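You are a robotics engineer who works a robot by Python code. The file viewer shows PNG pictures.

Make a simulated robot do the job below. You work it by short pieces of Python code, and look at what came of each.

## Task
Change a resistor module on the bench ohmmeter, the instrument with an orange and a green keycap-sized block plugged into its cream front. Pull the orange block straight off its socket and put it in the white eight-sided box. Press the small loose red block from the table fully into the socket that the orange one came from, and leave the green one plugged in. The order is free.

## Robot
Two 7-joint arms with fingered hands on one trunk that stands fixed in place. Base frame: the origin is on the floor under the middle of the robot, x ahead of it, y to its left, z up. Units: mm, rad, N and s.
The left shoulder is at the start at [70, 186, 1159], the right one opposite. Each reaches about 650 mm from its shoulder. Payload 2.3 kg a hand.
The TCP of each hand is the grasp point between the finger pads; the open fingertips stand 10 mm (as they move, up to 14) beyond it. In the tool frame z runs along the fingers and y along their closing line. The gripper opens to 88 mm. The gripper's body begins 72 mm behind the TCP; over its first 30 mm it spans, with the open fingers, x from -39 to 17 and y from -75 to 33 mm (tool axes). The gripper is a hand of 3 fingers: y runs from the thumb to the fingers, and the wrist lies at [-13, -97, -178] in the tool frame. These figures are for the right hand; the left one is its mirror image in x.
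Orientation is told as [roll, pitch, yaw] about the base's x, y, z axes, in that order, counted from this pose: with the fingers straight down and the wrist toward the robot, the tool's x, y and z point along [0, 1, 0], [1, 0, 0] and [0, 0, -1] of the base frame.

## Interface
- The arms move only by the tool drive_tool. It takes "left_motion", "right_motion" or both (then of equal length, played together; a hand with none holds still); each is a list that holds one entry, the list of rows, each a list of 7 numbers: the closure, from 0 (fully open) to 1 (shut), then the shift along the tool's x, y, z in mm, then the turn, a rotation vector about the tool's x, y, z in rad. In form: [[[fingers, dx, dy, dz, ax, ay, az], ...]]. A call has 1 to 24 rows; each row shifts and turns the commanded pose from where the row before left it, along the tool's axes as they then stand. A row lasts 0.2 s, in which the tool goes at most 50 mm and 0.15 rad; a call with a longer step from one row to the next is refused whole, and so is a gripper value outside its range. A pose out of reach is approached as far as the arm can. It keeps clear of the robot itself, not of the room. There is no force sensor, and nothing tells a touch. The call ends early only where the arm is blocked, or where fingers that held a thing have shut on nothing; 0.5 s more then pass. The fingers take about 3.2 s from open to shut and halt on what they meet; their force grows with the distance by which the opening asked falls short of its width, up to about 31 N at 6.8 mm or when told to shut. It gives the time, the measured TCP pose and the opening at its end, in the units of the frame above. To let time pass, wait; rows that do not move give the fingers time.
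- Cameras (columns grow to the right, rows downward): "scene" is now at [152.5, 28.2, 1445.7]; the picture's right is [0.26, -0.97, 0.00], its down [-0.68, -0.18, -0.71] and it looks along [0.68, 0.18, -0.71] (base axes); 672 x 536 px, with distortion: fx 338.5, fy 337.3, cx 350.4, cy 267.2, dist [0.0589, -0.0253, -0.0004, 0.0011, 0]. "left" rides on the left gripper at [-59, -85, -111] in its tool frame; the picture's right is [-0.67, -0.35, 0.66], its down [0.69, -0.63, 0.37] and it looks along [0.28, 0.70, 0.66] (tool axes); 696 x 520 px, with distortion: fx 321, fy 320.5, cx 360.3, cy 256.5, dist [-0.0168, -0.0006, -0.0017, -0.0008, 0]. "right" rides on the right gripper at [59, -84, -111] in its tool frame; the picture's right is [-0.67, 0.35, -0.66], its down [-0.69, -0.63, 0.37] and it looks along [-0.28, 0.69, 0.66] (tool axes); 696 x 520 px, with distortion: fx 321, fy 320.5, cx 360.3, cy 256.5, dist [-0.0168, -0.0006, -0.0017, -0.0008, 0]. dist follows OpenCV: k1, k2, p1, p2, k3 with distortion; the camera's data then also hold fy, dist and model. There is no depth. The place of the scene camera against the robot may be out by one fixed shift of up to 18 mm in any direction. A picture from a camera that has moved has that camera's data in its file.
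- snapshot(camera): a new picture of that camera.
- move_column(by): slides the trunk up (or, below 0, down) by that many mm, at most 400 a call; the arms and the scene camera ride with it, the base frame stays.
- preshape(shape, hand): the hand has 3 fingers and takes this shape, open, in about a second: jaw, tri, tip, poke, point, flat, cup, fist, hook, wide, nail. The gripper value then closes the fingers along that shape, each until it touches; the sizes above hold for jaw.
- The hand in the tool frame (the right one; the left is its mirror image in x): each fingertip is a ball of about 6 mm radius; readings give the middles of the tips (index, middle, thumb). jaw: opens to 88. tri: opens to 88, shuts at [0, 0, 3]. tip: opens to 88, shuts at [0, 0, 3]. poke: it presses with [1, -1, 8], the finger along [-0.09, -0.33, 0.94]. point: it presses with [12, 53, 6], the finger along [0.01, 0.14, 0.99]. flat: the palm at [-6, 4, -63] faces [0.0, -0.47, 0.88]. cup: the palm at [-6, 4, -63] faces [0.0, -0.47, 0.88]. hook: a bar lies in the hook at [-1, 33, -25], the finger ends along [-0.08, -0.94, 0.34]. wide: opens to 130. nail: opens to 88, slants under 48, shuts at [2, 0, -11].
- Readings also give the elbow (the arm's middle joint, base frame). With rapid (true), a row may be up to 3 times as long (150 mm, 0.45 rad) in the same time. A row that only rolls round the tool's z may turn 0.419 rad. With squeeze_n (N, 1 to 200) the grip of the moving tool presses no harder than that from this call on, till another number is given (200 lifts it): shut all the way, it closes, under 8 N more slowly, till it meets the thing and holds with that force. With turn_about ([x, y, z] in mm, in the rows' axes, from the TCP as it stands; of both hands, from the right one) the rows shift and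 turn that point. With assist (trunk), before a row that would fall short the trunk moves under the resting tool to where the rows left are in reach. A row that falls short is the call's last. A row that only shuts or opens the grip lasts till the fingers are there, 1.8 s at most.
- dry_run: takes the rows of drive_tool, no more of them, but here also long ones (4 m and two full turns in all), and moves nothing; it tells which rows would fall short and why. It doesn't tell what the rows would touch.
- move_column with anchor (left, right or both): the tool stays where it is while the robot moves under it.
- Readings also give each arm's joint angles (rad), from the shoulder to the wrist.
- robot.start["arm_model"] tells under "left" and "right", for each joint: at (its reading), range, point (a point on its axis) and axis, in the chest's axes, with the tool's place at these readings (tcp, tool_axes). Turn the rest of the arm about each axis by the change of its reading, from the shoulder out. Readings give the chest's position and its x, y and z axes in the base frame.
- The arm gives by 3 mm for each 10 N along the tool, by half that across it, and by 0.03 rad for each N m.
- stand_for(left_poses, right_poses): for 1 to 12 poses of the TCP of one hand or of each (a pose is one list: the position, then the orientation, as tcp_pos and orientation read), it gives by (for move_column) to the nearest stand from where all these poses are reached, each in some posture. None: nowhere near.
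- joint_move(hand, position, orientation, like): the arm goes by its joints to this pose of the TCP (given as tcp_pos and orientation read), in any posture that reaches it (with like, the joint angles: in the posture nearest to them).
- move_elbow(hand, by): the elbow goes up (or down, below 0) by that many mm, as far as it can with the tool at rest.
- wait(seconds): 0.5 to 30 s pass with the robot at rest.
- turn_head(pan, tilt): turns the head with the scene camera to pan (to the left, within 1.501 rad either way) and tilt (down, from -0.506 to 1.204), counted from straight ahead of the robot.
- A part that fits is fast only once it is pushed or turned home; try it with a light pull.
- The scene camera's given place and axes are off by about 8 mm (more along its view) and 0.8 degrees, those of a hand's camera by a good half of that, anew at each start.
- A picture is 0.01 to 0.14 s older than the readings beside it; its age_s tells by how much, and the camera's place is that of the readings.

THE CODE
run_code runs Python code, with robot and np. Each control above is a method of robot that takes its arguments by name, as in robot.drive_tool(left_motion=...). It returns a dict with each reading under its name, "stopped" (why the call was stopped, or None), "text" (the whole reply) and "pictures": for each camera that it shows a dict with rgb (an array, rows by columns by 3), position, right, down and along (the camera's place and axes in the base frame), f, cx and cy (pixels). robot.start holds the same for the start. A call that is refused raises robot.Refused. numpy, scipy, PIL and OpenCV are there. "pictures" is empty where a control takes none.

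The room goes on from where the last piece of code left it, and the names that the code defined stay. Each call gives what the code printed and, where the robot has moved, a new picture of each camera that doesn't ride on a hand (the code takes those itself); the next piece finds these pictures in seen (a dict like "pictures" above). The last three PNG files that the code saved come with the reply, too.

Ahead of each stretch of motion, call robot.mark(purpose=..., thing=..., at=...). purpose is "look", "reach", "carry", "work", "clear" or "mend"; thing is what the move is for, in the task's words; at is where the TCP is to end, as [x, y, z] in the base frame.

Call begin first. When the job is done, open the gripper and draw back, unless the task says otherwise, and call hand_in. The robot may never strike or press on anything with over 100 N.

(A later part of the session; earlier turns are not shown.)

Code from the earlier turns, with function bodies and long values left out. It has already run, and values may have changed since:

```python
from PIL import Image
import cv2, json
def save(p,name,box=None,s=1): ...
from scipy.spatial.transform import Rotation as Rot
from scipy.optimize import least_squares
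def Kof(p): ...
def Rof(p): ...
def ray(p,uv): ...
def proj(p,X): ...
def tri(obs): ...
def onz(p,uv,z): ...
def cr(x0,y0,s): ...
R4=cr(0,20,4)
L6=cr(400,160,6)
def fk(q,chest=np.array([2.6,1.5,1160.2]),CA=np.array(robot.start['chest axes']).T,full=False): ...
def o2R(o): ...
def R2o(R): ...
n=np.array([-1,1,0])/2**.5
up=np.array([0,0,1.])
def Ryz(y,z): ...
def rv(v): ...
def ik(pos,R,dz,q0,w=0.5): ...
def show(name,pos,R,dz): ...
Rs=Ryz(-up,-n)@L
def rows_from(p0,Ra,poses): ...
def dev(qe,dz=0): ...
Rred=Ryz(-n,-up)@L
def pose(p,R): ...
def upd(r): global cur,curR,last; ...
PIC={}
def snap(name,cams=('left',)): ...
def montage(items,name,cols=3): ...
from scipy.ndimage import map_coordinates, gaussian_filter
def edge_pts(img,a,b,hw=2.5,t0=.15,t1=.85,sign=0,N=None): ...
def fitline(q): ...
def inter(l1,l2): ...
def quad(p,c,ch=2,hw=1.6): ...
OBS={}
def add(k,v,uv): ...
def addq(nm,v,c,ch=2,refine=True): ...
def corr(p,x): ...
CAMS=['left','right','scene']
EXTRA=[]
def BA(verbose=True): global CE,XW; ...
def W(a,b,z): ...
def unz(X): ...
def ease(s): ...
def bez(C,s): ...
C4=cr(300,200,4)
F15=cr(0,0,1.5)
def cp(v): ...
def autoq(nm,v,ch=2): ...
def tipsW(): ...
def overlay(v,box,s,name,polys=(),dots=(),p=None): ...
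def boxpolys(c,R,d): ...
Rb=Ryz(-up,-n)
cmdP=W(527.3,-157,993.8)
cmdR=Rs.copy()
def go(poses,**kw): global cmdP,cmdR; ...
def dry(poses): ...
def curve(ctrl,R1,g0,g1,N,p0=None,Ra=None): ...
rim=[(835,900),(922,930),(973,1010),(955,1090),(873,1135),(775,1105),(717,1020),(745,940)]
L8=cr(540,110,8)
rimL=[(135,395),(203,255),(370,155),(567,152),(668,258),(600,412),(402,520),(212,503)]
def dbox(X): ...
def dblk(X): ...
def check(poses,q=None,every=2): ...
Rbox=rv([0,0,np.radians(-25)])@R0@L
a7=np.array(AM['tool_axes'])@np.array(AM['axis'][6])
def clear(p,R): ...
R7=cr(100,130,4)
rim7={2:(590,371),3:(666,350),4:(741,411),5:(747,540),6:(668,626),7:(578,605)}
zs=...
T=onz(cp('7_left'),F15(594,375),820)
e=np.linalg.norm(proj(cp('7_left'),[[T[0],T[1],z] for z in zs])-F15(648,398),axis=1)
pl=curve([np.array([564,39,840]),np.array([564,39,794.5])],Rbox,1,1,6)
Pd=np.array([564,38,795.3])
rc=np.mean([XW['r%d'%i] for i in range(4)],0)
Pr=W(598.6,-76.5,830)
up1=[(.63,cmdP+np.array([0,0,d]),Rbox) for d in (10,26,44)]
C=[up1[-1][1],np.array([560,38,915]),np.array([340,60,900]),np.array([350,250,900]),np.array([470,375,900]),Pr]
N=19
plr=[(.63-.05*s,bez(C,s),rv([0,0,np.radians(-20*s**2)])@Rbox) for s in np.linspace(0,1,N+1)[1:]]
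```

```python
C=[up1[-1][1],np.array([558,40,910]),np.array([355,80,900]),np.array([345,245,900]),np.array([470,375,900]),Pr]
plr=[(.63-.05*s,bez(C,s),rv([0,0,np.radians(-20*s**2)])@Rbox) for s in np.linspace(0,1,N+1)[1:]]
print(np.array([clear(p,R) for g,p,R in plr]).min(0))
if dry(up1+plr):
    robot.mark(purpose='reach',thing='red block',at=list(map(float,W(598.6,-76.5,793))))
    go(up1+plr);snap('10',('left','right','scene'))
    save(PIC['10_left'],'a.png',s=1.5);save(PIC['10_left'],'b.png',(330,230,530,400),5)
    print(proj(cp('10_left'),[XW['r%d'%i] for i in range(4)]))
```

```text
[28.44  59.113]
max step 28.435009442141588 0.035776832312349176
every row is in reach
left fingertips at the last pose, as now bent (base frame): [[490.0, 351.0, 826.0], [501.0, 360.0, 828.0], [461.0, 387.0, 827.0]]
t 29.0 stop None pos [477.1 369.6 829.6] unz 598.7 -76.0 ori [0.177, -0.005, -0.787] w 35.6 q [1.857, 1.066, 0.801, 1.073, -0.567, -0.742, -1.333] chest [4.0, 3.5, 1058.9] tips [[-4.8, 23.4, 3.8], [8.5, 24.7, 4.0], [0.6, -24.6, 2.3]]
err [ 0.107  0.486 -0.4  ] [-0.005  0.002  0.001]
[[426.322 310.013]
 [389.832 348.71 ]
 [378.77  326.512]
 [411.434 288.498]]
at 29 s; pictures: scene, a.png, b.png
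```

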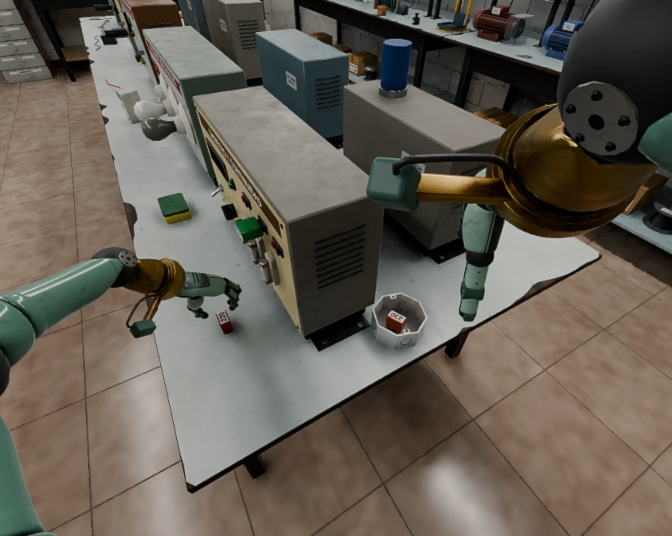

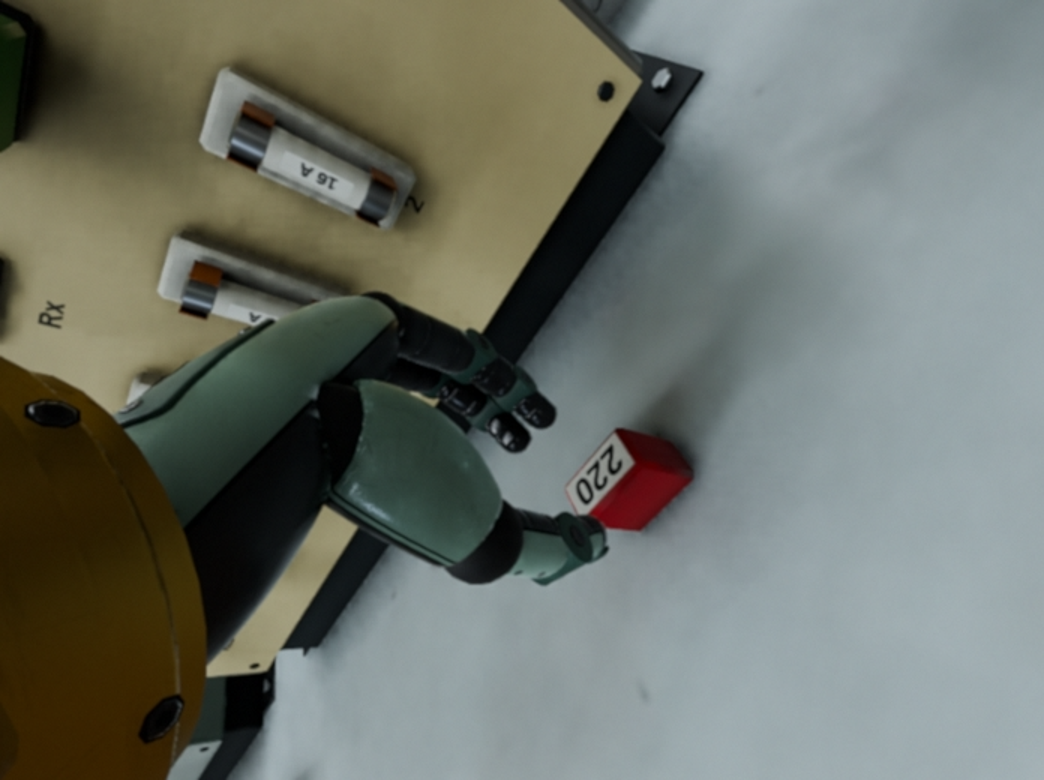

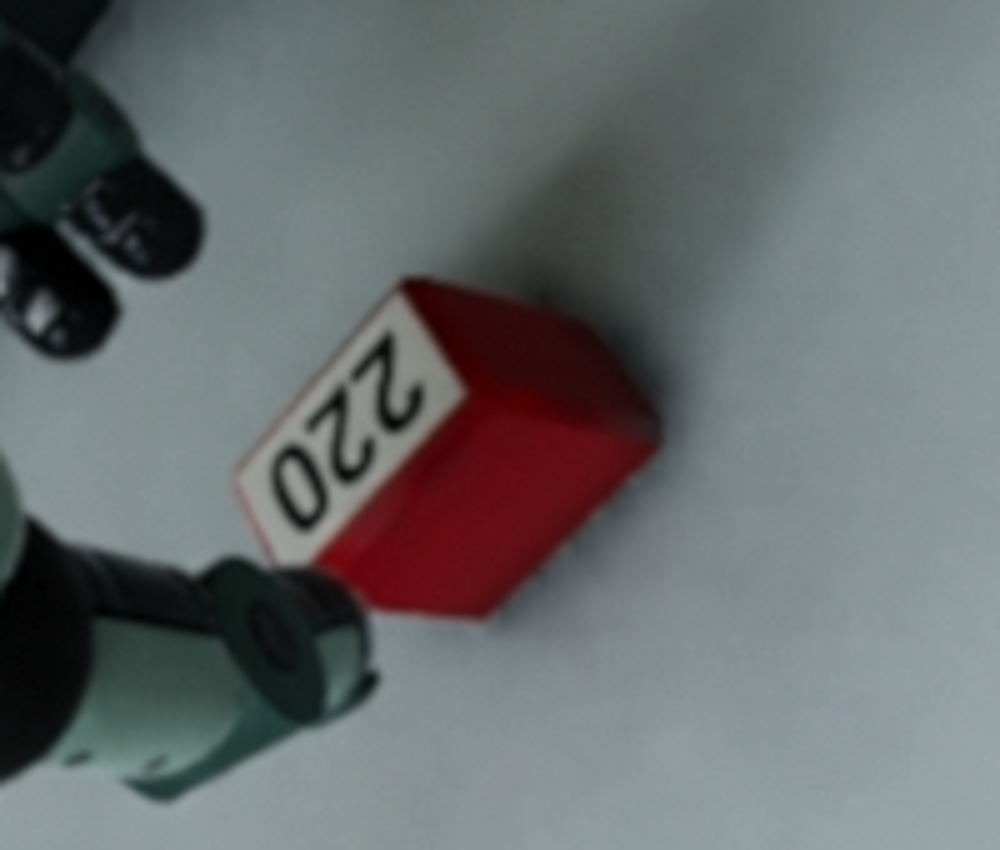

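```python
B5=cr(330,230,5)
addq('r','10_left',[B5(469,393),B5(288,588),B5(238,478),B5(399,290)])
add('scrB','10_left',F15(606,91));add('bolt1','10_left',F15(660,79));add('bolt2','7_left',F15(650,666));add('boxhole2','7_left',F15(720,473));add('boxhole2','0_left',L8(598,333))
addq('g','5_left',[F15(715,272),F15(632,373),F15(606,337),F15(683,243)],0)
addq('g','4_left',[F15(716,273),F15(633,374),F15(607,338),F15(684,244)],0)
addq('g','6_left',[C4(905,78),C4(704,287),C4(635,208),C4(812,6)],0)
def blob(v,uv,r=7):
    img=np.asarray(PIC[v]['rgb']).astype(float)[:,:,0];c=np.array(uv,float)
    for it in range(3):
        yy,xx=np.mgrid[int(c[1])-r-1:int(c[1])+r+2,int(c[0])-r-1:int(c[0])+r+2];m=(xx-c[0])**2+(yy-c[1])**2<r*r;a=img[yy,xx]
        bg=np.percentile(a[m],75);wt=np.clip((bg-a)/(bg-a[m].min())-.3,0,.4)*m;c=np.array([(wt*xx).sum(),(wt*yy).sum()])/wt.sum()
    return c
for v in('4_left','5_left'):
    add('scrT',v,blob(v,F15(639,718),13));add('scrB',v,blob(v,F15(458,310),5));add('jack',v,blob(v,F15(991,53),12))
add('banT','5_left',F15(665,699));add('banB','5_left',F15(616,601));add('oplate','5_left',F15(655,471))
add('scrB','6_left',blob('6_left',C4(156,87),5));add('banB','6_left',C4(623,798));add('oplate','6_left',C4(715,498))
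add('scrT','6_left',blob('6_left',proj(cp('6_left'),XW['scrT'])[0],12));add('jack','6_left',blob('6_left',proj(cp('6_left'),XW['jack'])[0],9))
add('scrT','3_left',blob('3_left',F15(699,706),12));add('scrB','3_left',blob('3_left',C4(124,66),5));add('scrB','10_left',blob('10_left',F15(606,91),10))
M5=cr(310,250,5)
add('o0','5_left',M5(314,274));add('o3','5_left',M5(253,160))
import inspect
PV=np.array([.7,.7,.7,2,2,2])
def BA(verbose=True):
    global CE,XW,PVS
    keys=[k for k in OBS if len(OBS[k])>1]
    X=np.array([tri([(PIC[v],uv) for v,uv in OBS[k].items()])[0] for k in keys])
    views=sorted({v for k in keys for v in OBS[k]})
    idx={v:[i for i,k in enumerate(keys) if v in OBS[k]] for v in views}
    def f(x,rep=False):
        ce={c:x[6*i:6*i+6] for i,c in enumerate(CAMS)};pv=x[18:18+6*len(views)].reshape(-1,6);X=x[18+6*len(views):].reshape(-1,3);res=[]
        for j,v in enumerate(views):
            p=corr(corr(PIC[v],ce[v.split('_')[-1]]),pv[j]);e=proj(p,X[idx[v]])-np.array([OBS[keys[i]][v] for i in idx[v]])
            if rep: print(v,np.sqrt((e**2).mean()).round(2),pv[j].round(1))
            res.append(e.ravel()/.3);res.append(pv[j]/PV)
        for c in CAMS: res.append(ce[c]/(np.array([8,8,10,10,10,10]) if c=='scene' else np.array([3,3,4.5,5,5,5])))
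        for fn in EXTRA: res.append(fn(ce,dict(zip(keys,X))))
        return np.concatenate(res)
    s=least_squares(f,np.r_[np.zeros(18+6*len(views)),X.ravel()],loss='soft_l1',f_scale=2)
    if verbose: f(s.x,True)
    CE={c:s.x[6*i:6*i+6] for i,c in enumerate(CAMS)};XW=dict(zip(keys,s.x[18+6*len(views):].reshape(-1,3)));PVS=dict(zip(views,s.x[18:18+6*len(views)].reshape(-1,6)))
    print(CE)
    for k in keys: print(k,unz(XW[k]).round(1))
BA()
for nm in 'org': print(nm,unz(np.mean([XW[nm+str(i)] for i in range(4)],0)))
```

```text
r 10_left [[-0.3, 0.1], [0.4, -0.9], [-0.2, 0.0], [0.3, -0.0]]
g 5_left [[0.1, 0.2], [0.0, -0.5], [-0.2, 0.5], [-2.1, 0.7]]
g 4_left [[0.2, 1.3], [-0.0, 0.5], [-0.2, 1.3], [-2.2, 1.8]]
g 6_left [[-0.2, 0.1], [0.2, 0.1], [-0.6, -0.3], [0.2, -0.1]]
0_left 0.31 [-0.1 -0.2 -0.2  1.2 -0.2  0.5]
0_right 0.06 [-0.   0.  -0.   0.4  0.4 -0. ]
0_scene 0.25 [ 0.   0.  -0.   0.   0.6 -0.5]
10_left 0.24 [ 0.2  0.1 -0.2 -1.   0.3 -0.5]
1_left 0.21 [ 0.5 -0.2  0.   0.1  1.4  0.3]
2_left 0.14 [-0.2  0.4 -0.2 -0.6  0.2 -0.5]
2_scene 0.17 [0.  0.1 0.1 0.1 0.5 0.3]
3_left 0.18 [-0.1 -0.  -0.5  1.2  1.5  0.7]
4_left 0.08 [-0.6  0.1  0.7 -0.5 -1.   0.2]
5_left 0.19 [ 0.7 -0.3 -0.7 -0.2  0.4  0.1]
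6_left 0.1 [ 0.3  0.1  1.2 -0.7 -1.4 -1.2]
7_left 0.02 [ 0.   0.3 -0.  -0.5  0.1  0. ]
{'left': array([ 0.693, -0.796, -7.113, -3.984,  3.872, -1.944]), 'right': array([-0.836,  0.002, -0.725,  2.506,  2.409, -0.253]), 'scene': array([-9.852,  4.494, -2.464,  7.407, 16.391, -4.143])}
bolt1 [ 466.9 -228.6  777.4]
bolt2 [ 466.6 -309.4  777.2]
scrT [ 492.9 -187.9 1057.2]
scrB [ 492.7 -188.1  821.6]
boxhole1 [ 468.7 -387.7  816.6]
boxhole2 [ 388.8 -360.6  816.2]
o0 [ 541.7 -146.1 1002.1]
o1 [ 509.2 -148.3 1001.4]
o2 [ 510.3 -146.7  986.4]
o3 [ 541.4 -146.4  986.8]
g0 [ 606.  -146.8 1001.7]
g1 [ 574.7 -146.5 1002. ]
g2 [ 575.  -145.9  987.1]
g3 [ 606.1 -146.7  986.6]
r0 [584.7 -68.7 803.8]
r1 [616.2 -68.9 803.3]
r2 [616.2 -84.3 803.2]
r3 [584.8 -84.4 803.4]
banT [ 504.6 -188.9 1056.8]
banB [ 504.8 -188.4 1025.7]
jack [ 680.2 -181.8  993.9]
oplate [ 544.4 -187.6 1002.5]
o [ 525.625 -146.859  994.173]
r [600.446 -76.564 803.418]
g [ 590.433 -146.489  994.363]
at 29 s; pictures: none, as the robot has not moved
```

```python
Pg=W(598.8,-76.5,792.9)
robot.mark(purpose='reach',thing='red block',at=list(map(float,Pg)))
go(curve([Pg],Rred,.58,.66,5));snap('11')
go([(1,cmdP,cmdR)]);snap('12',('left','scene'))
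montage([(PIC[v],(310,250,450,380),4) for v in('4_left','5_left','11_left','12_left')],'a.png',2)
```

```text
t 30.2 stop None pos [479.  368.4 791.7] unz 599.2 -78.2 ori [0.177, -0.004, -0.789] w 31.0 q [1.676, 1.021, 0.873, 0.981, -0.463, -0.693, -1.456] chest [4.2, 3.5, 1058.9] tips [[-5.8, 21.1, 3.3], [8.8, 20.7, 2.2], [-0.2, -21.1, 2.2]]
err [ 0.402 -1.706 -1.2  ] [-0.005  0.002  0.003]
t 31.7 stop None pos [478.8 368.5 791.8] unz 599.1 -78.0 ori [0.175, -0.004, -0.787] w 15.5 q [1.677, 1.021, 0.871, 0.983, -0.464, -0.693, -1.454] chest [4.1, 3.5, 1058.9] tips [[-4.6, 14.7, 2.5], [9.2, 13.4, 2.7], [0.0, -12.4, 2.2]]
err [ 0.332 -1.494 -1.1  ] [-0.004  0.     0.001]
at 32 s; pictures: scene, a.png
```

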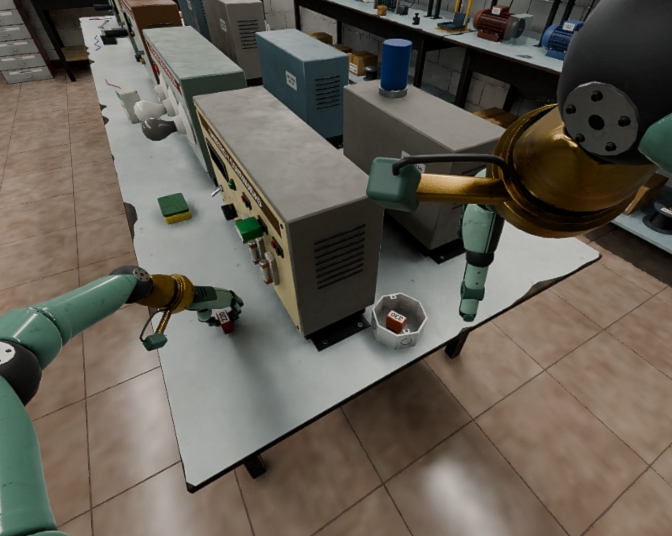

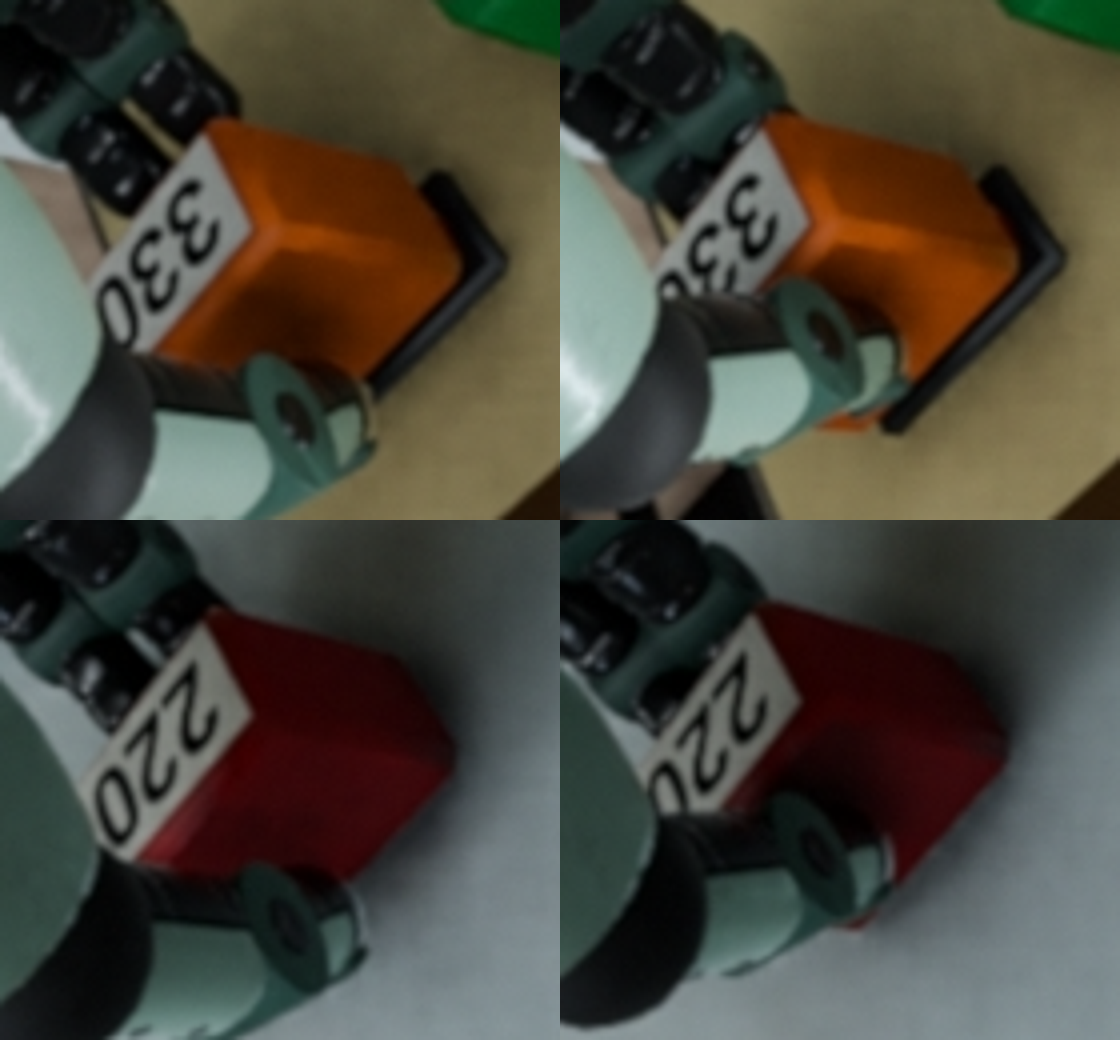

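```python
w=Rot.from_matrix(Rred.T@Rs).as_rotvec()
if w@a7<0: w=w*(1-2*np.pi/np.linalg.norm(w))
print(w)
Ppre=W(527.3,-135,996)
lift=[(1,cmdP+np.array([0,0,d]),Rred) for d in (6,18)]
C=[lift[-1][1],W(596,-70,900),W(535,-55,996),W(527.3,-85,996),Ppre]
plc=lift+[(1,bez(C,s),Rred@rv(w*s)) for s in np.linspace(0,1,23)[1:]]
print(np.array([clear(p,R) for g,p,R in plc]).round().T)
check(plc);dry(plc)
```

```text
[ 0.386 -2.221 -2.188]
[[ 44.  44.  41.  39.  40.  42.  44.  46.  48.  48.  47.  47.  46.  45.
   44.  42.  40.  37.  33.  30.  26.  22.  19.  16.]
 [397. 392. 387. 373. 359. 345. 333. 324. 317. 313. 311. 310. 312. 314.
  318. 320. 312. 306. 299. 293. 288. 283. 278. 274.]]
1 [478. 369. 811.] [ 1.72  1.01  0.86  0.96 -0.48 -0.74 -1.42] 0.0 wr [396. 425. 988.] clear 44 2 zmin 776
3 [473. 369. 843.] [ 1.82  0.96  0.79  0.85 -0.46 -0.91 -1.13] 0.0 wr [ 405.  435. 1023.] clear 39 1 zmin 808
5 [466. 365. 875.] [ 1.88  0.92  0.74  0.74 -0.42 -1.08 -0.85] 0.0 wr [ 409.  444. 1053.] clear 42 1 zmin 840
7 [458. 360. 904.] [ 1.92  0.89  0.7   0.64 -0.38 -1.24 -0.59] 0.0 wr [ 408.  453. 1077.] clear 46 1 zmin 870
9 [450. 352. 930.] [ 1.95  0.88  0.67  0.58 -0.34 -1.36 -0.32] 0.0 wr [ 405.  460. 1095.] clear 48 0 zmin 896
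11 [444. 344. 951.] [ 2.01  0.89  0.64  0.59 -0.3  -1.43 -0.05] 0.0 wr [ 398.  465. 1107.] clear 47 0 zmin 919
13 [440. 334. 968.] [ 2.09  0.93  0.59  0.68 -0.28 -1.44  0.24] 0.0 wr [ 390.  468. 1113.] clear 45 0 zmin 937
15 [439. 324. 981.] [ 2.19  0.98  0.53  0.81 -0.25 -1.4   0.54] 0.0 wr [ 381.  466. 1113.] clear 42 0 zmin 951
17 [442. 313. 989.] [ 2.29  1.03  0.47  0.95 -0.23 -1.33  0.83] 0.0 wr [ 372.  460. 1110.] clear 37 0 zmin 960
19 [448. 302. 994.] [ 2.39  1.07  0.39  1.1  -0.2  -1.23  1.12] 0.0 wr [ 364.  450. 1104.] clear 30 0 zmin 966
21 [457. 290. 996.] [ 2.48  1.08  0.31  1.25 -0.15 -1.1   1.4 ] 0.0 wr [ 359.  435. 1098.] clear 22 0 zmin 965
23 [468. 277. 996.] [ 2.55  1.07  0.24  1.38 -0.08 -0.96  1.66] 0.0 wr [ 356.  416. 1093.] clear 16 0 zmin 964
max step 16.43075616561395 0.1427996660722638
every row is in reach
left fingertips at the last pose, as now bent (base frame): [[474.0, 278.0, 982.0], [463.0, 270.0, 982.0], [470.0, 276.0, 1008.0]]
at 32 s; pictures: scene
```

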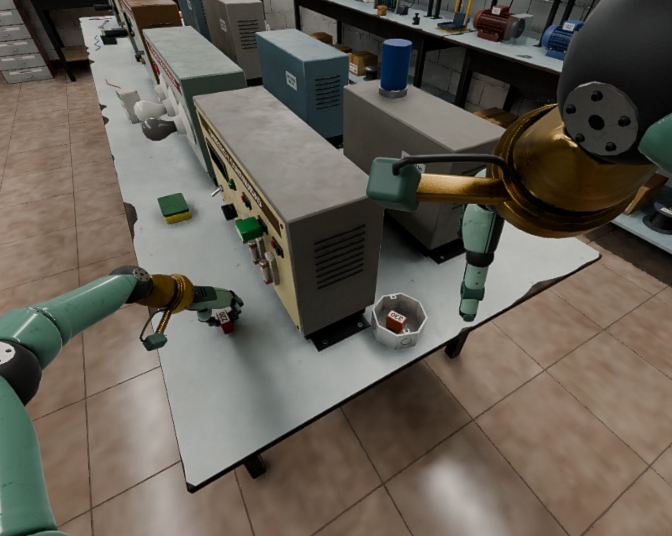

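```python
Ppre=W(527.3,-137,996)
C=[lift[-1][1],W(586,-72,900),W(530,-58,996),W(527.3,-88,996),Ppre]
plc=lift+[(1,bez(C,s),Rred@rv(w*s)) for s in np.linspace(0,1,23)[1:]]
print([round(dbox(p+R@np.array([-59,-85,-111.]))) for g,p,R in plc])
if dry(plc):
    robot.mark(purpose='carry',thing='red block',at=list(map(float,Ppre)))
    go(plc);snap('13',('left','right','scene'))
    save(PIC['13_left'],'a.png',s=1.5)
    montage([(PIC[v],(310,250,450,380),5) for v in('6_left','13_left')],'b.png',2)
    montage([(PIC['13_scene'],(200,200,300,300),6),(PIC['13_right'],(0,0,120,120),5)],'c.png',2)
```

```text
[194, 194, 188, 181, 175, 170, 165, 161, 157, 154, 153, 152, 153, 154, 155, 155, 155, 155, 155, 154, 153, 151, 150, 148]
max step 16.645887745878035 0.1427996660722638
every row is in reach
left fingertips at the last pose, as now bent (base frame): [[475.0, 276.0, 982.0], [464.0, 268.0, 982.0], [471.0, 274.0, 1008.0]]
t 37.0 stop None pos [470.2 275.8 995.5] unz 527.5 -137.5 ori [1.525, 1.57, -2.569] w 14.0 q [2.606, 1.056, 0.187, 1.424, -0.07, -0.932, 1.663] chest [3.6, 3.1, 1059.2] tips [[-6.3, 13.1, 2.8], [8.1, 12.6, 3.0], [-2.8, -12.8, 2.2]]
err [ 0.202 -0.462 -0.5  ] [-0.    -0.008 -0.001]
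at 37 s; pictures: scene, a.png, b.png, c.png
```

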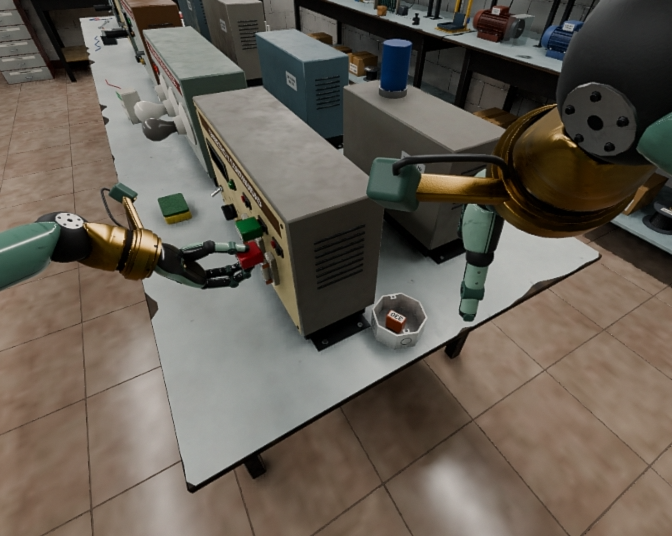

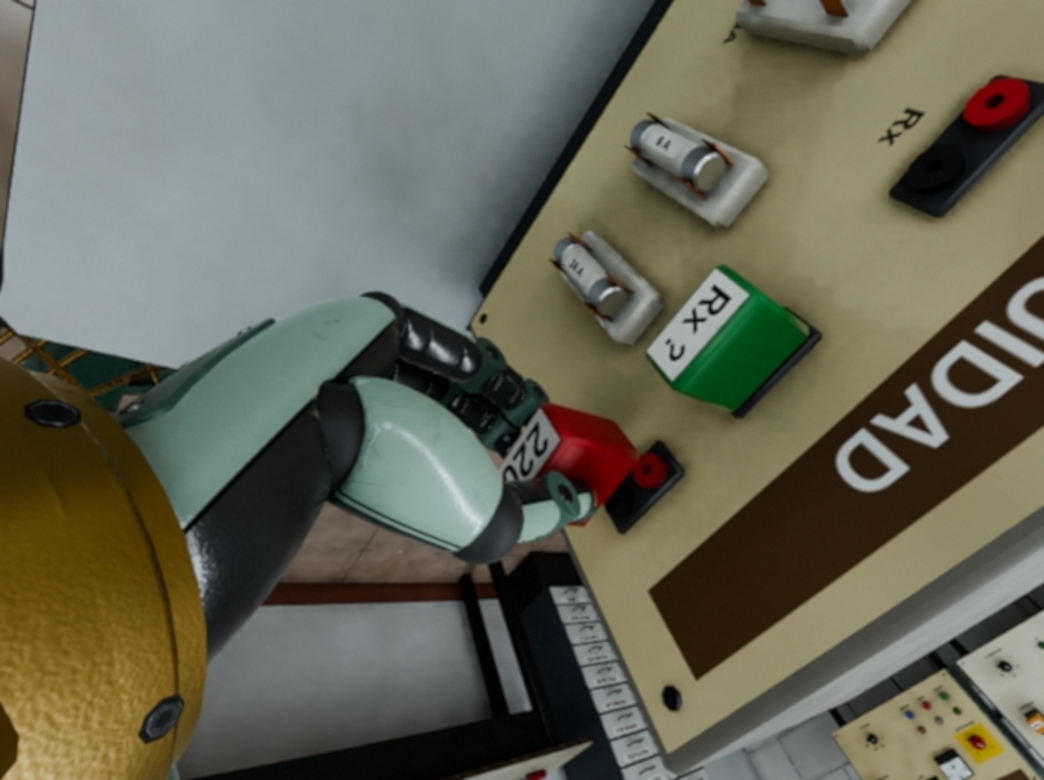

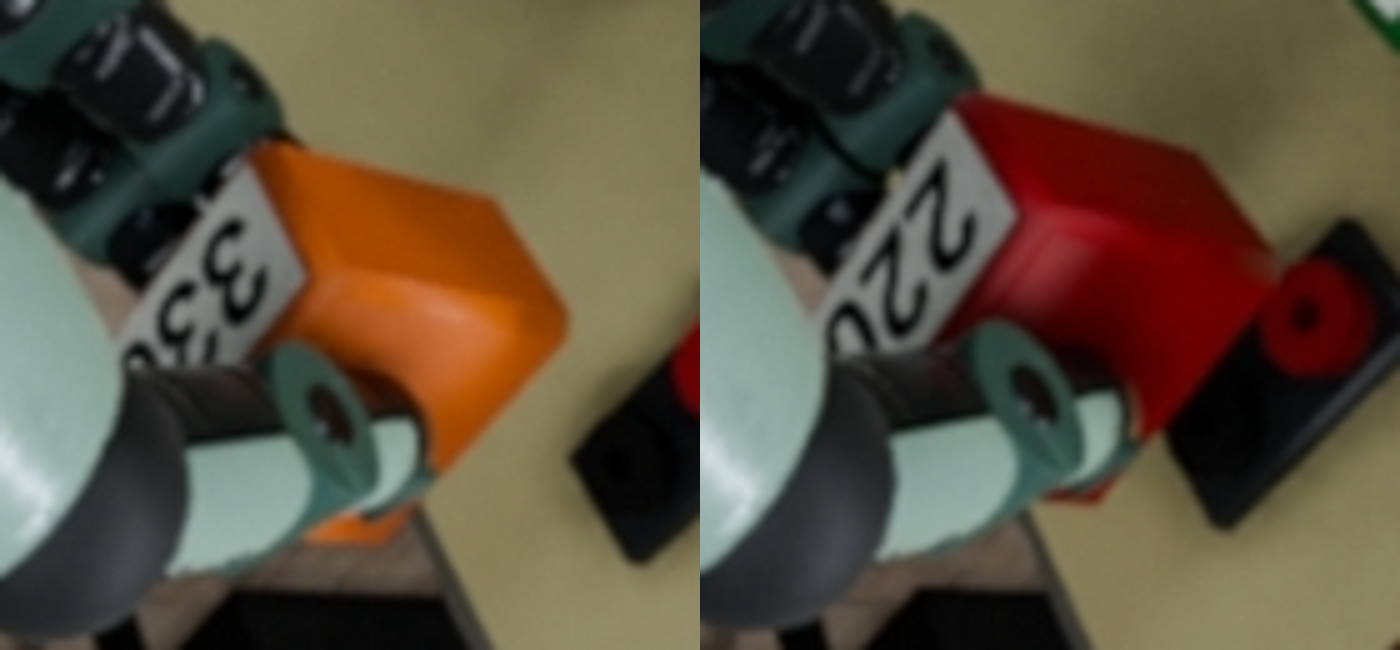

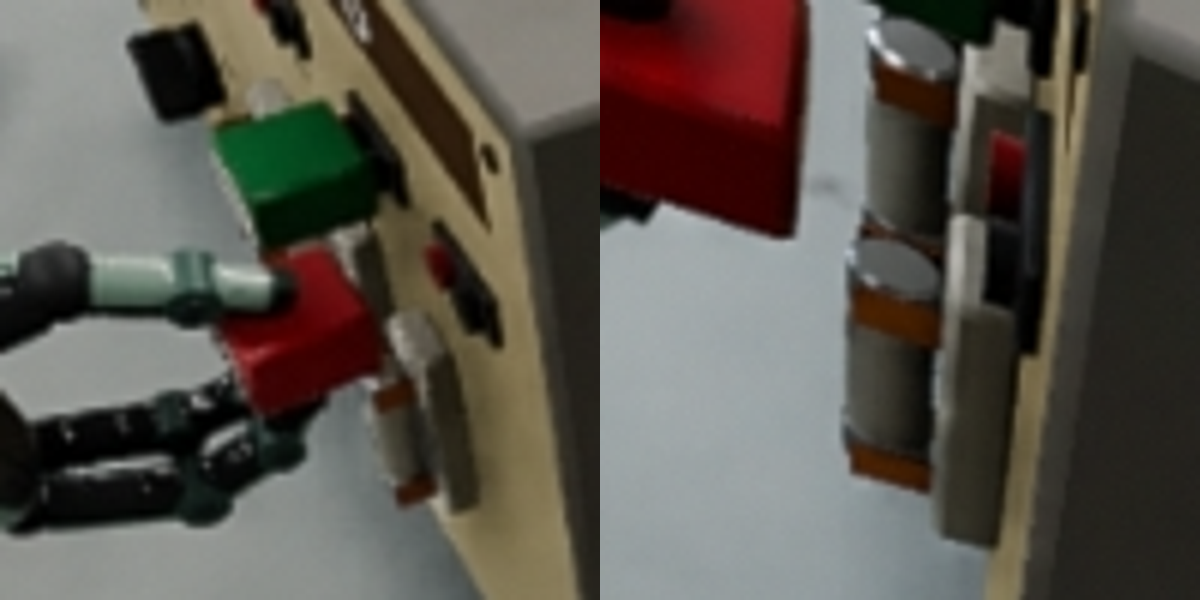

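```python
from scipy.spatial import ConvexHull
def addpanel(v):
    p=cp(v)
    for k,rr in(('scrT',12),('scrB',5),('jack',9)): add(k,v,blob(v,proj(p,XW[k])[0],rr))
    ks=['scrT','scrB','jack']
    s=least_squares(lambda x:np.r_[(proj(corr(p,x),[XW[k] for k in ks])-[OBS[k][v] for k in ks]).ravel()/.3,x/PV],np.zeros(6))
    addq('g',v,proj(corr(p,s.x),[XW['g%d'%i] for i in range(4)]),0)
addpanel('13_left');add('banT','13_left',F15(699,680));add('banB','13_left',F15(648,591));add('oplate','13_left',F15(686,472))
BA(False);print({k:v.round(1) for k,v in PVS.items()})
def cpp(v): return corr(cp(v),PVS.get(v,np.zeros(6)))
# block frame: origin label centre, z into the block
def cloud(sh):
    a,b,d,r,rf,rb=sh[:6];out=[]
    prof=[(rf*(1-np.sin(t)),rf*(1-np.cos(t))) for t in np.linspace(0,np.pi/2,4)]+[(rb*(1-np.sin(t)),d-rb*(1-np.cos(t))) for t in np.linspace(0,np.pi/2,4)]
    for ins,z in prof:
        rr=max(r-ins,0.01)
        for sx in(-1,1):
            for sy in(-1,1):
                for t in np.linspace(0,np.pi/2,4): out.append([sx*(a-ins-rr+rr*np.cos(t)),sy*(b-ins-rr+rr*np.sin(t)),z+.2])
    return np.array(out)
def hull(p,c,R,sh,off=0):
    q=proj(p,c+cloud(sh)@R.T)+off;h=ConvexHull(q);return q[h.vertices],h.equations
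def isblk(c): return c[0]>1.7*c[1] and c[0]>2*c[2] and c[0]>28
def sil(v,p,c,R,sh,off=0,hw=4):
    img=np.asarray(PIC[v]['rgb']).astype(float);H,eq=hull(p,c,R,sh,off);H=np.r_[H,H[:1]];sl=np.r_[0,np.cumsum(np.linalg.norm(np.diff(H,axis=0),axis=1))];out=[]
    ss=np.arange(-hw,hw+.01,.2)
    for t in np.arange(0,sl[-1],1.):
        i=np.searchsorted(sl,t,'right')-1;d=(H[i+1]-H[i])/(sl[i+1]-sl[i]);x=H[i]+d*(t-sl[i]);nn=np.array([d[1],-d[0]]);xy=x+np.outer(ss,nn)
        if xy.min()<0: continue
        pr=np.array([map_coordinates(img[:,:,k],[xy[:,1],xy[:,0]],order=1) for k in range(3)]).T
        g=np.linalg.norm(np.gradient(gaussian_filter(pr,(3,0),mode='nearest'),axis=0),axis=1);k=g.argmax()
        if k<4 or k>len(ss)-5: continue
        fg=pr[max(0,k-11):max(1,k-8)].mean(0);bg=pr[min(len(ss)-1,k+9):k+12].mean(0)
        if not isblk(fg) or isblk(bg) or np.linalg.norm(fg-bg)<30: continue
        a=(pr-fg)@(bg-fg)/((bg-fg)@(bg-fg));j=[j for j in range(max(0,k-6),min(len(ss)-1,k+6)) if a[j]<.5<=a[j+1]]
        if j: j=j[0];out.append(x+nn*(ss[j]+.2*(.5-a[j])/(a[j+1]-a[j])))
    return np.array(out).reshape(-1,2)
def labc(p,c,R,sh,off=0): return proj(p,c+np.array([[-1,-1,0],[1,-1,0],[1,1,0],[-1,1,0]])*[sh[6],sh[7],0]@R.T)+off
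def lab(v,p,c,R,sh,hw=2):
    img=np.asarray(PIC[v]['rgb']).astype(float);q=labc(p,c,R,sh);out=[]
    for i in range(4):
        a,b=q[i],q[(i+1)%4];d=(b-a)/np.linalg.norm(b-a);nn=np.array([-d[1],d[0]]);sg=np.sign(nn@(q.mean(0)-a));e=edge_pts(img[:,:,2],a,b,hw,.1,.9,sg);ok=[]
        for x in e:
            if x.min()<3: continue
            ci=img[tuple(np.round(x+nn*sg*1.3).astype(int)[::-1])];co=img[tuple(np.round(x-nn*sg*1.0).astype(int)[::-1])]
            if ci[2]>.7*ci[0] and ci[0]>=ci[1]*.95 and co[0]>1.25*co[1]: ok.append(x)
        out.append(np.array(ok).reshape(-1,2))
    return out
def resid(p,c,R,sh,S,Lb,off=0):
    eq=hull(p,c,R,sh,off)[1];r=[(S@eq[:,:2].T+eq[:,2]).max(1)]
    if Lb is not None:
        q=labc(p,c,R,sh,off)
        for i in range(4):
            d=q[(i+1)%4]-q[i];d/=np.linalg.norm(d);r.append((Lb[i]-q[i])@np.array([-d[1],d[0]]))
    return np.concatenate(r)
def fit(views,c0,Rz,sh0,freeshape,offsd,off0=None,rotsd=50,its=(4,3,3),extra=None):
    nv=len(views);x=np.zeros(14+2*nv);cams=[cpp(v) for v in views];off0=np.zeros((nv,2)) if off0 is None else np.array(off0)
    un=lambda x:(c0+Rz@x[:3],Rz@rv(x[3:6]/1000),np.abs(sh0+x[6:14]),off0+x[14:].reshape(-1,2))
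    for hw in its:
        c,R,sh,off=un(x);S=[sil(v,p,c,R,sh,o,hw) for v,p,o in zip(views,cams,off)];Lb=[lab(v,p,c,R,sh,hw-1) if v.endswith('left') else None for v,p in zip(views,cams)]
        def f(x):
            c,R,sh,off=un(x)
            rr=np.concatenate([resid(p,c,R,sh,s,l,o) for p,s,l,o in zip(cams,S,Lb,off)])/.4
            rr=np.sign(rr)*np.sqrt(np.log1p(rr**2))*.4
            return np.r_[rr,x[3:6]/rotsd,x[6:14]/(2 if freeshape else .001),x[14:]/np.repeat(offsd,2),extra(c,R) if extra else []]
        s=least_squares(f,x,diff_step=None,x_scale=1.);x=s.x
    c,R,sh,off=un(x);sd=np.sqrt(np.diag(np.linalg.pinv(s.jac.T@s.jac)))
    print('c',unz(c),'rot',x[3:6],'sh',sh,'sd',sd[:6])
    tiles=[]
    for v,p,s_,l,o in zip(views,cams,S,Lb,off):
        rr=resid(p,c,R,sh,s_,l,o);print('  ',v,len(rr),np.median(np.abs(rr)).round(2),o)
        H=hull(p,c,R,sh,o)[0];m=(H.max(0)+H.min(0))/2;hs=int((H.max(0)-H.min(0)).max()/2+8);bx=np.r_[m.astype(int)-hs,m.astype(int)+hs];sc=480/(2*hs)
        im=np.array(Image.fromarray(np.asarray(p['rgb']).astype(np.uint8)).crop(tuple(bx)).resize((480,480),Image.BICUBIC));T=lambda q:((q+.5-bx[:2])*sc-.5).round().astype(np.int32)
        cv2.polylines(im,[T(H),T(labc(p,c,R,sh,o))],True,(0,255,255),1)
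        for q in np.concatenate([s_]+(l or [])): cv2.circle(im,tuple(map(int,T(q))),1,(255,255,0),-1)
        tiles.append(im)
    while len(tiles)%3: tiles.append(tiles[0]*0)
    return c,R,sh,off,Image.fromarray(np.vstack([np.hstack(tiles[i:i+3]) for i in range(0,len(tiles),3)]))
sh0=np.array([17.2,9,32,2,1.5,.8,15.7,7.7])
oc=np.mean([XW['o%d'%i] for i in(0,2)],0)
co,Ro,sho,offo,im=fit(['1_left','2_left','3_left','4_left','3_scene','3_right'],oc,Rb,sh0,True,[.2,.2,.1,.1,3,5],rotsd=3);im.save('a.png')
rc=np.mean([XW['r%d'%i] for i in range(4)],0)
cr_,Rr,shr,offr,im=fit(['1_left','2_left','3_left','10_left','2_scene'],rc,Ryz(-n,-up),sh0,True,[.2,.2,.2,.1,1],rotsd=np.array([3,3,30]));im.save('b.png')
```

```text
g 13_left [[0.0, -0.4], [0.1, -0.2], [0.1, -0.1], [0.1, -0.3]]
{'left': array([ 0.645, -0.799, -6.989, -3.86 ,  3.966, -2.045]), 'right': array([-0.85 , -0.034, -0.718,  2.528,  2.538, -0.29 ]), 'scene': array([-9.885,  4.553, -2.456,  7.563, 16.456, -4.258])}
bolt1 [ 467.  -228.7  777.4]
bolt2 [ 466.6 -309.5  777.2]
scrT [ 493.  -188.  1057.2]
scrB [ 492.7 -188.2  821.6]
boxhole1 [ 468.8 -387.8  816.7]
boxhole2 [ 388.8 -360.6  816.3]
o0 [ 541.7 -146.2 1002.1]
o1 [ 509.3 -148.3 1001.4]
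o2 [ 510.3 -146.7  986.4]
o3 [ 541.4 -146.5  986.8]
g0 [ 606.  -146.8 1001.7]
g1 [ 574.7 -146.6 1002. ]
g2 [ 575.  -145.9  987.1]
g3 [ 606.1 -146.8  986.6]
r0 [584.6 -68.7 803.9]
r1 [616.1 -68.9 803.4]
r2 [616.2 -84.4 803.2]
r3 [584.8 -84.4 803.4]
banT [ 504.7 -189.  1056.9]
banB [ 504.8 -188.4 1025.6]
jack [ 680.2 -181.8  993.9]
oplate [ 544.4 -187.9 1002.4]
{'0_left': array([-0.1, -0.2, -0.2,  1.2, -0.1,  0.5]), '0_right': array([-0. , -0. , -0. ,  0.4,  0.4, -0. ]), '0_scene': array([ 0. ,  0. , -0. ,  0. ,  0.6, -0.6]), '10_left': array([ 0.2,  0.1, -0.2, -1. ,  0.3, -0.5]), '13_left': array([-0.4,  0.1,  0.2,  1.5, -0.6,  0.9]), '1_left': array([ 0.5, -0.2,  0. , -0.1,  1.5,  0. ]), '2_left': array([-0.2,  0.4, -0.3, -0.9,  0.3, -0.8]), '2_scene': array([0.1, 0.1, 0.1, 0.1, 0.6, 0.3]), '3_left': array([ 0. , -0. , -0.5,  0.9,  1.6,  0.6]), '4_left': array([-0.5,  0.1,  0.7, -0.7, -0.9,  0.2]), '5_left': array([ 0.8, -0.3, -0.8, -0.5,  0.5, -0.1]), '6_left': array([ 0.3,  0. ,  1.1, -0.9, -1.3, -1.2]), '7_left': array([ 0. ,  0.3, -0. , -0.5,  0.1,  0. ])}
c [ 525.793 -146.292  994.4  ] rot [ 0.321 -0.824 -0.078] sh [17.837  9.871 33.031  2.721  2.956  0.65  15.707  7.75 ] sd [0.252 0.306 0.37  2.82  2.54  2.598]
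   1_left 105 0.16 [0.079 0.104]
   2_left 130 0.09 [ 0.052 -0.018]
   3_left 196 0.13 [-0.015 -0.019]
   4_left 177 0.08 [0.003 0.01 ]
   3_scene 77 0.32 [0.186 0.292]
   3_right 145 0.18 [-2.706 -2.157]
c [600.383 -76.548 804.004] rot [-0.606 -0.399 -0.695] sh [17.584  9.377 33.554  1.703  2.609  0.343 15.771  7.829] sd [0.116 0.147 0.273 2.853 2.712 5.783]
   1_left 74 0.22 [0.003 0.004]
   2_left 103 0.28 [0.056 0.037]
   3_left 122 0.06 [ 0.014 -0.033]
   10_left 191 0.11 [ 0.011 -0.001]
   2_scene 32 0.12 [-0.188 -0.192]
at 37 s; pictures: a.png, b.png
```

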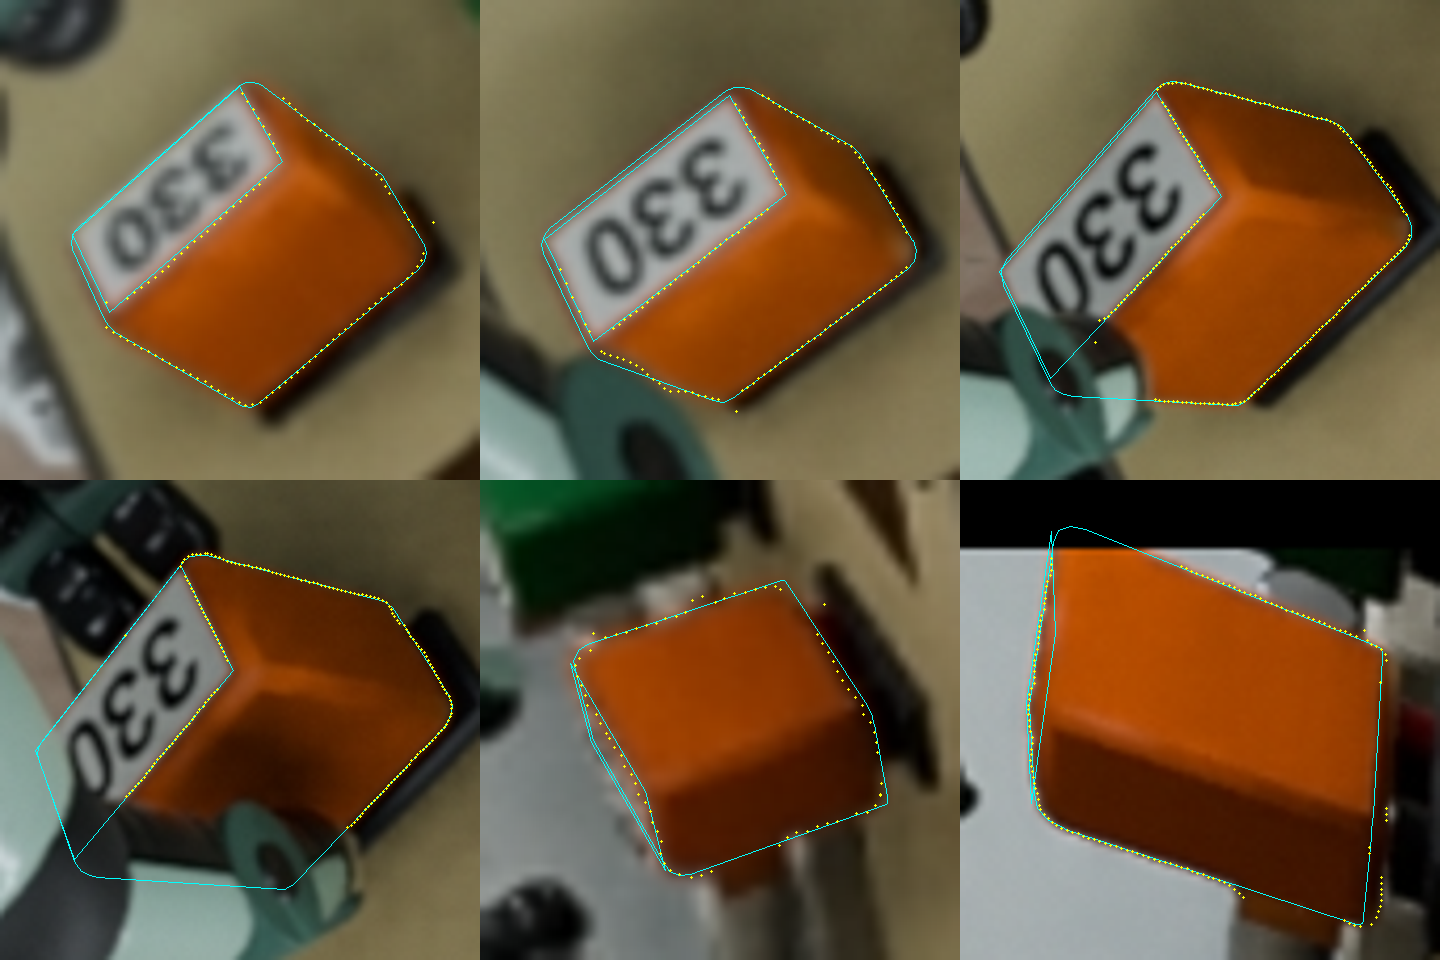

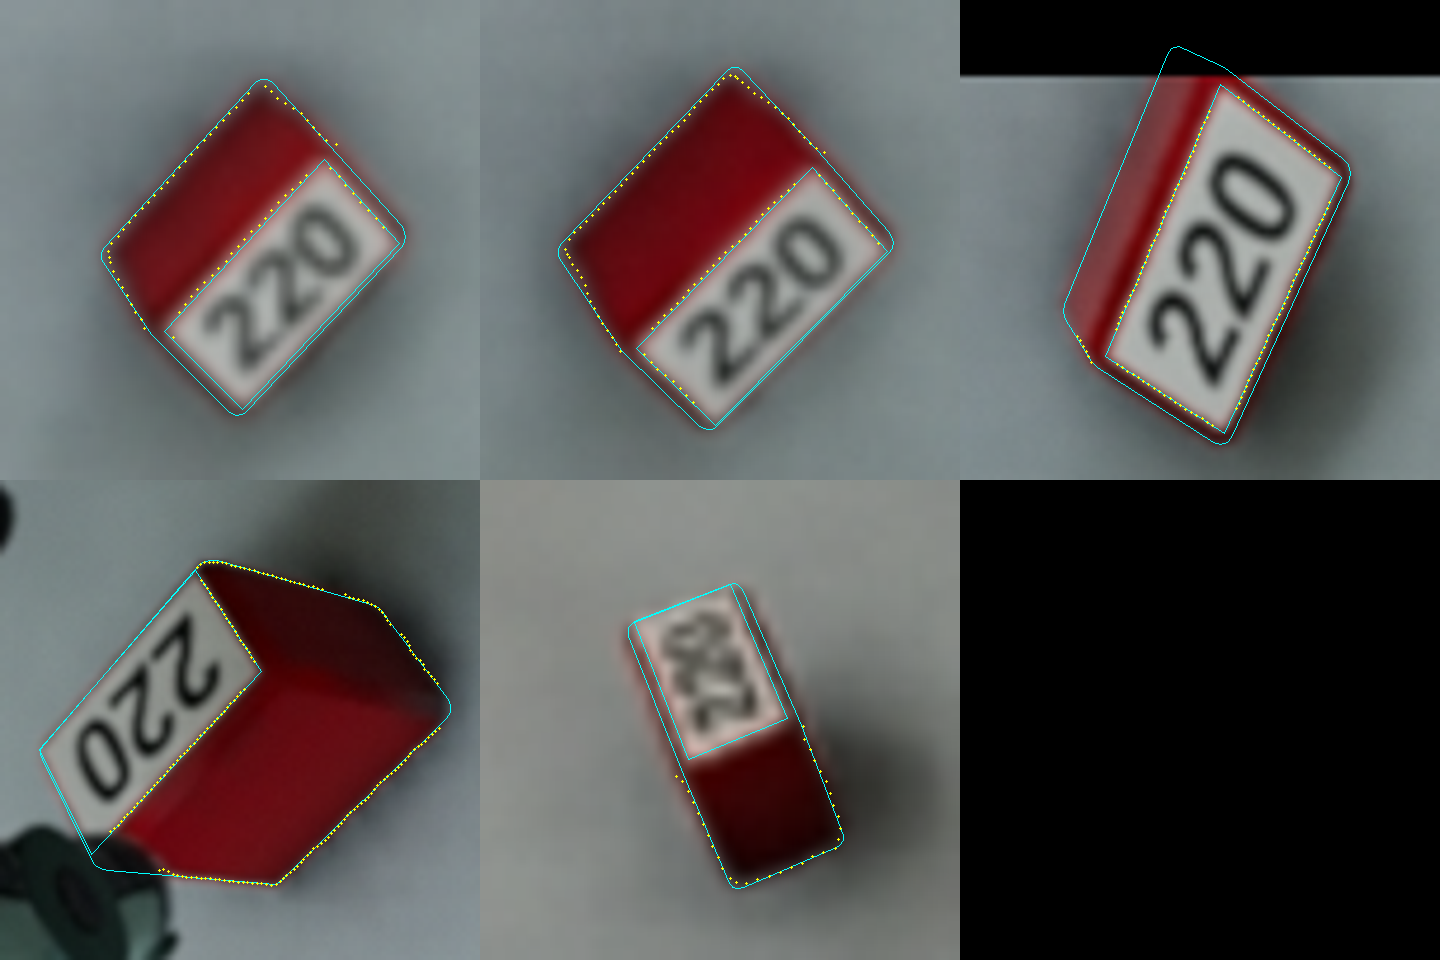

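```python
def shift(va,vb,box):
    g=lambda v:cv2.cvtColor(np.asarray(PIC[v]['rgb']).astype(np.uint8),cv2.COLOR_RGB2GRAY).astype(float)
    A=g(va);B=g(vb);yy,xx=np.mgrid[box[1]:box[3],box[0]:box[2]];a=A[yy,xx].ravel();A=gaussian_filter(A,.7);B=gaussian_filter(B,.7);a=A[yy,xx].ravel()
    s=least_squares(lambda x:map_coordinates(B,[yy+x[1],xx+x[0]],order=3).ravel()*(1+x[2])+x[3]-a,np.zeros(4),diff_step=None,loss='soft_l1',f_scale=4);return s.x[:2]
def fitheld(k,c0,R0_,**kw):
    ds=shift('3_scene',k+'_scene',(277,205,310,262));dr=shift('3_right',k+'_right',(82,5,125,100));print(ds,dr)
    for c in('scene','right'):
        p=dict(PIC['3_'+c]);p['rgb']=PIC[k+'_'+c]['rgb'];PIC[k+'x_'+c]=p
    return fit([k+'_left',k+'x_scene',k+'x_right'],c0,R0_,shr,False,[.1,.3,.4],off0=[[0,0],offo[4]+ds,offo[5]+dr],**kw)
c13,R13,_,_,im=fitheld('13',W(528,-126.3,994.3),Rb,its=(6,4,3,3));im.save('a.png')
def rep(c,R): print('label',unz(c-co),'back',unz(c+R[:,2]*33.5-(co-n*33.5)),'rot deg',np.degrees(Rot.from_matrix(Rb.T@R).as_rotvec()))
rep(c13,R13)
c,R,_,_,im=fit(['13_left'],c13,R13,shr,False,[.1]);rep(c,R)
c,R,_,_,im=fit(['6_left'],co+40*n,Rb,sho,False,[.1]);rep(c,R)
```

```text
[-0.241 -0.598] [-0.325 -0.284]
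c [ 529.115 -125.42   995.316] rot [  4.749 -14.774 -61.274] sh [17.584  9.377 33.554  1.703  2.609  0.343 15.771  7.829] sd [ 0.139  0.176  0.191  5.027  4.778 12.063]
   13_left 162 0.2 [-0.018 -0.004]
   13x_scene 57 0.8 [-0.05  -0.358]
   13x_right 77 0.15 [-2.686 -2.622]
label [ 3.322 20.872  0.917] back [ 3.821 20.876  1.061] rot deg [ 0.272 -0.846 -3.511]
c [ 530.367 -123.24   997.152] rot [-17.113  14.374  -2.599] sh [17.584  9.377 33.554  1.703  2.609  0.343 15.771  7.829] sd [ 0.595  0.962  1.047  8.941  7.095 11.056]
   13_left 162 0.18 [-0. -0.]
label [ 4.574 23.052  2.753] back [ 4.557 23.054  2.354] rot deg [-0.682  0.007 -3.665]
c [ 526.29 -105.24  994.36] rot [ -2.803  -4.922 -21.299] sh [17.837  9.871 33.031  2.721  2.956  0.65  15.707  7.75 ] sd [0.465 0.597 0.735 7.629 5.793 9.314]
   6_left 171 0.07 [ 0. -0.]
label [ 0.497 41.052 -0.039] back [ 0.661 41.053 -0.135] rot deg [-0.161 -0.282 -1.22 ]
at 37 s; pictures: a.png
```

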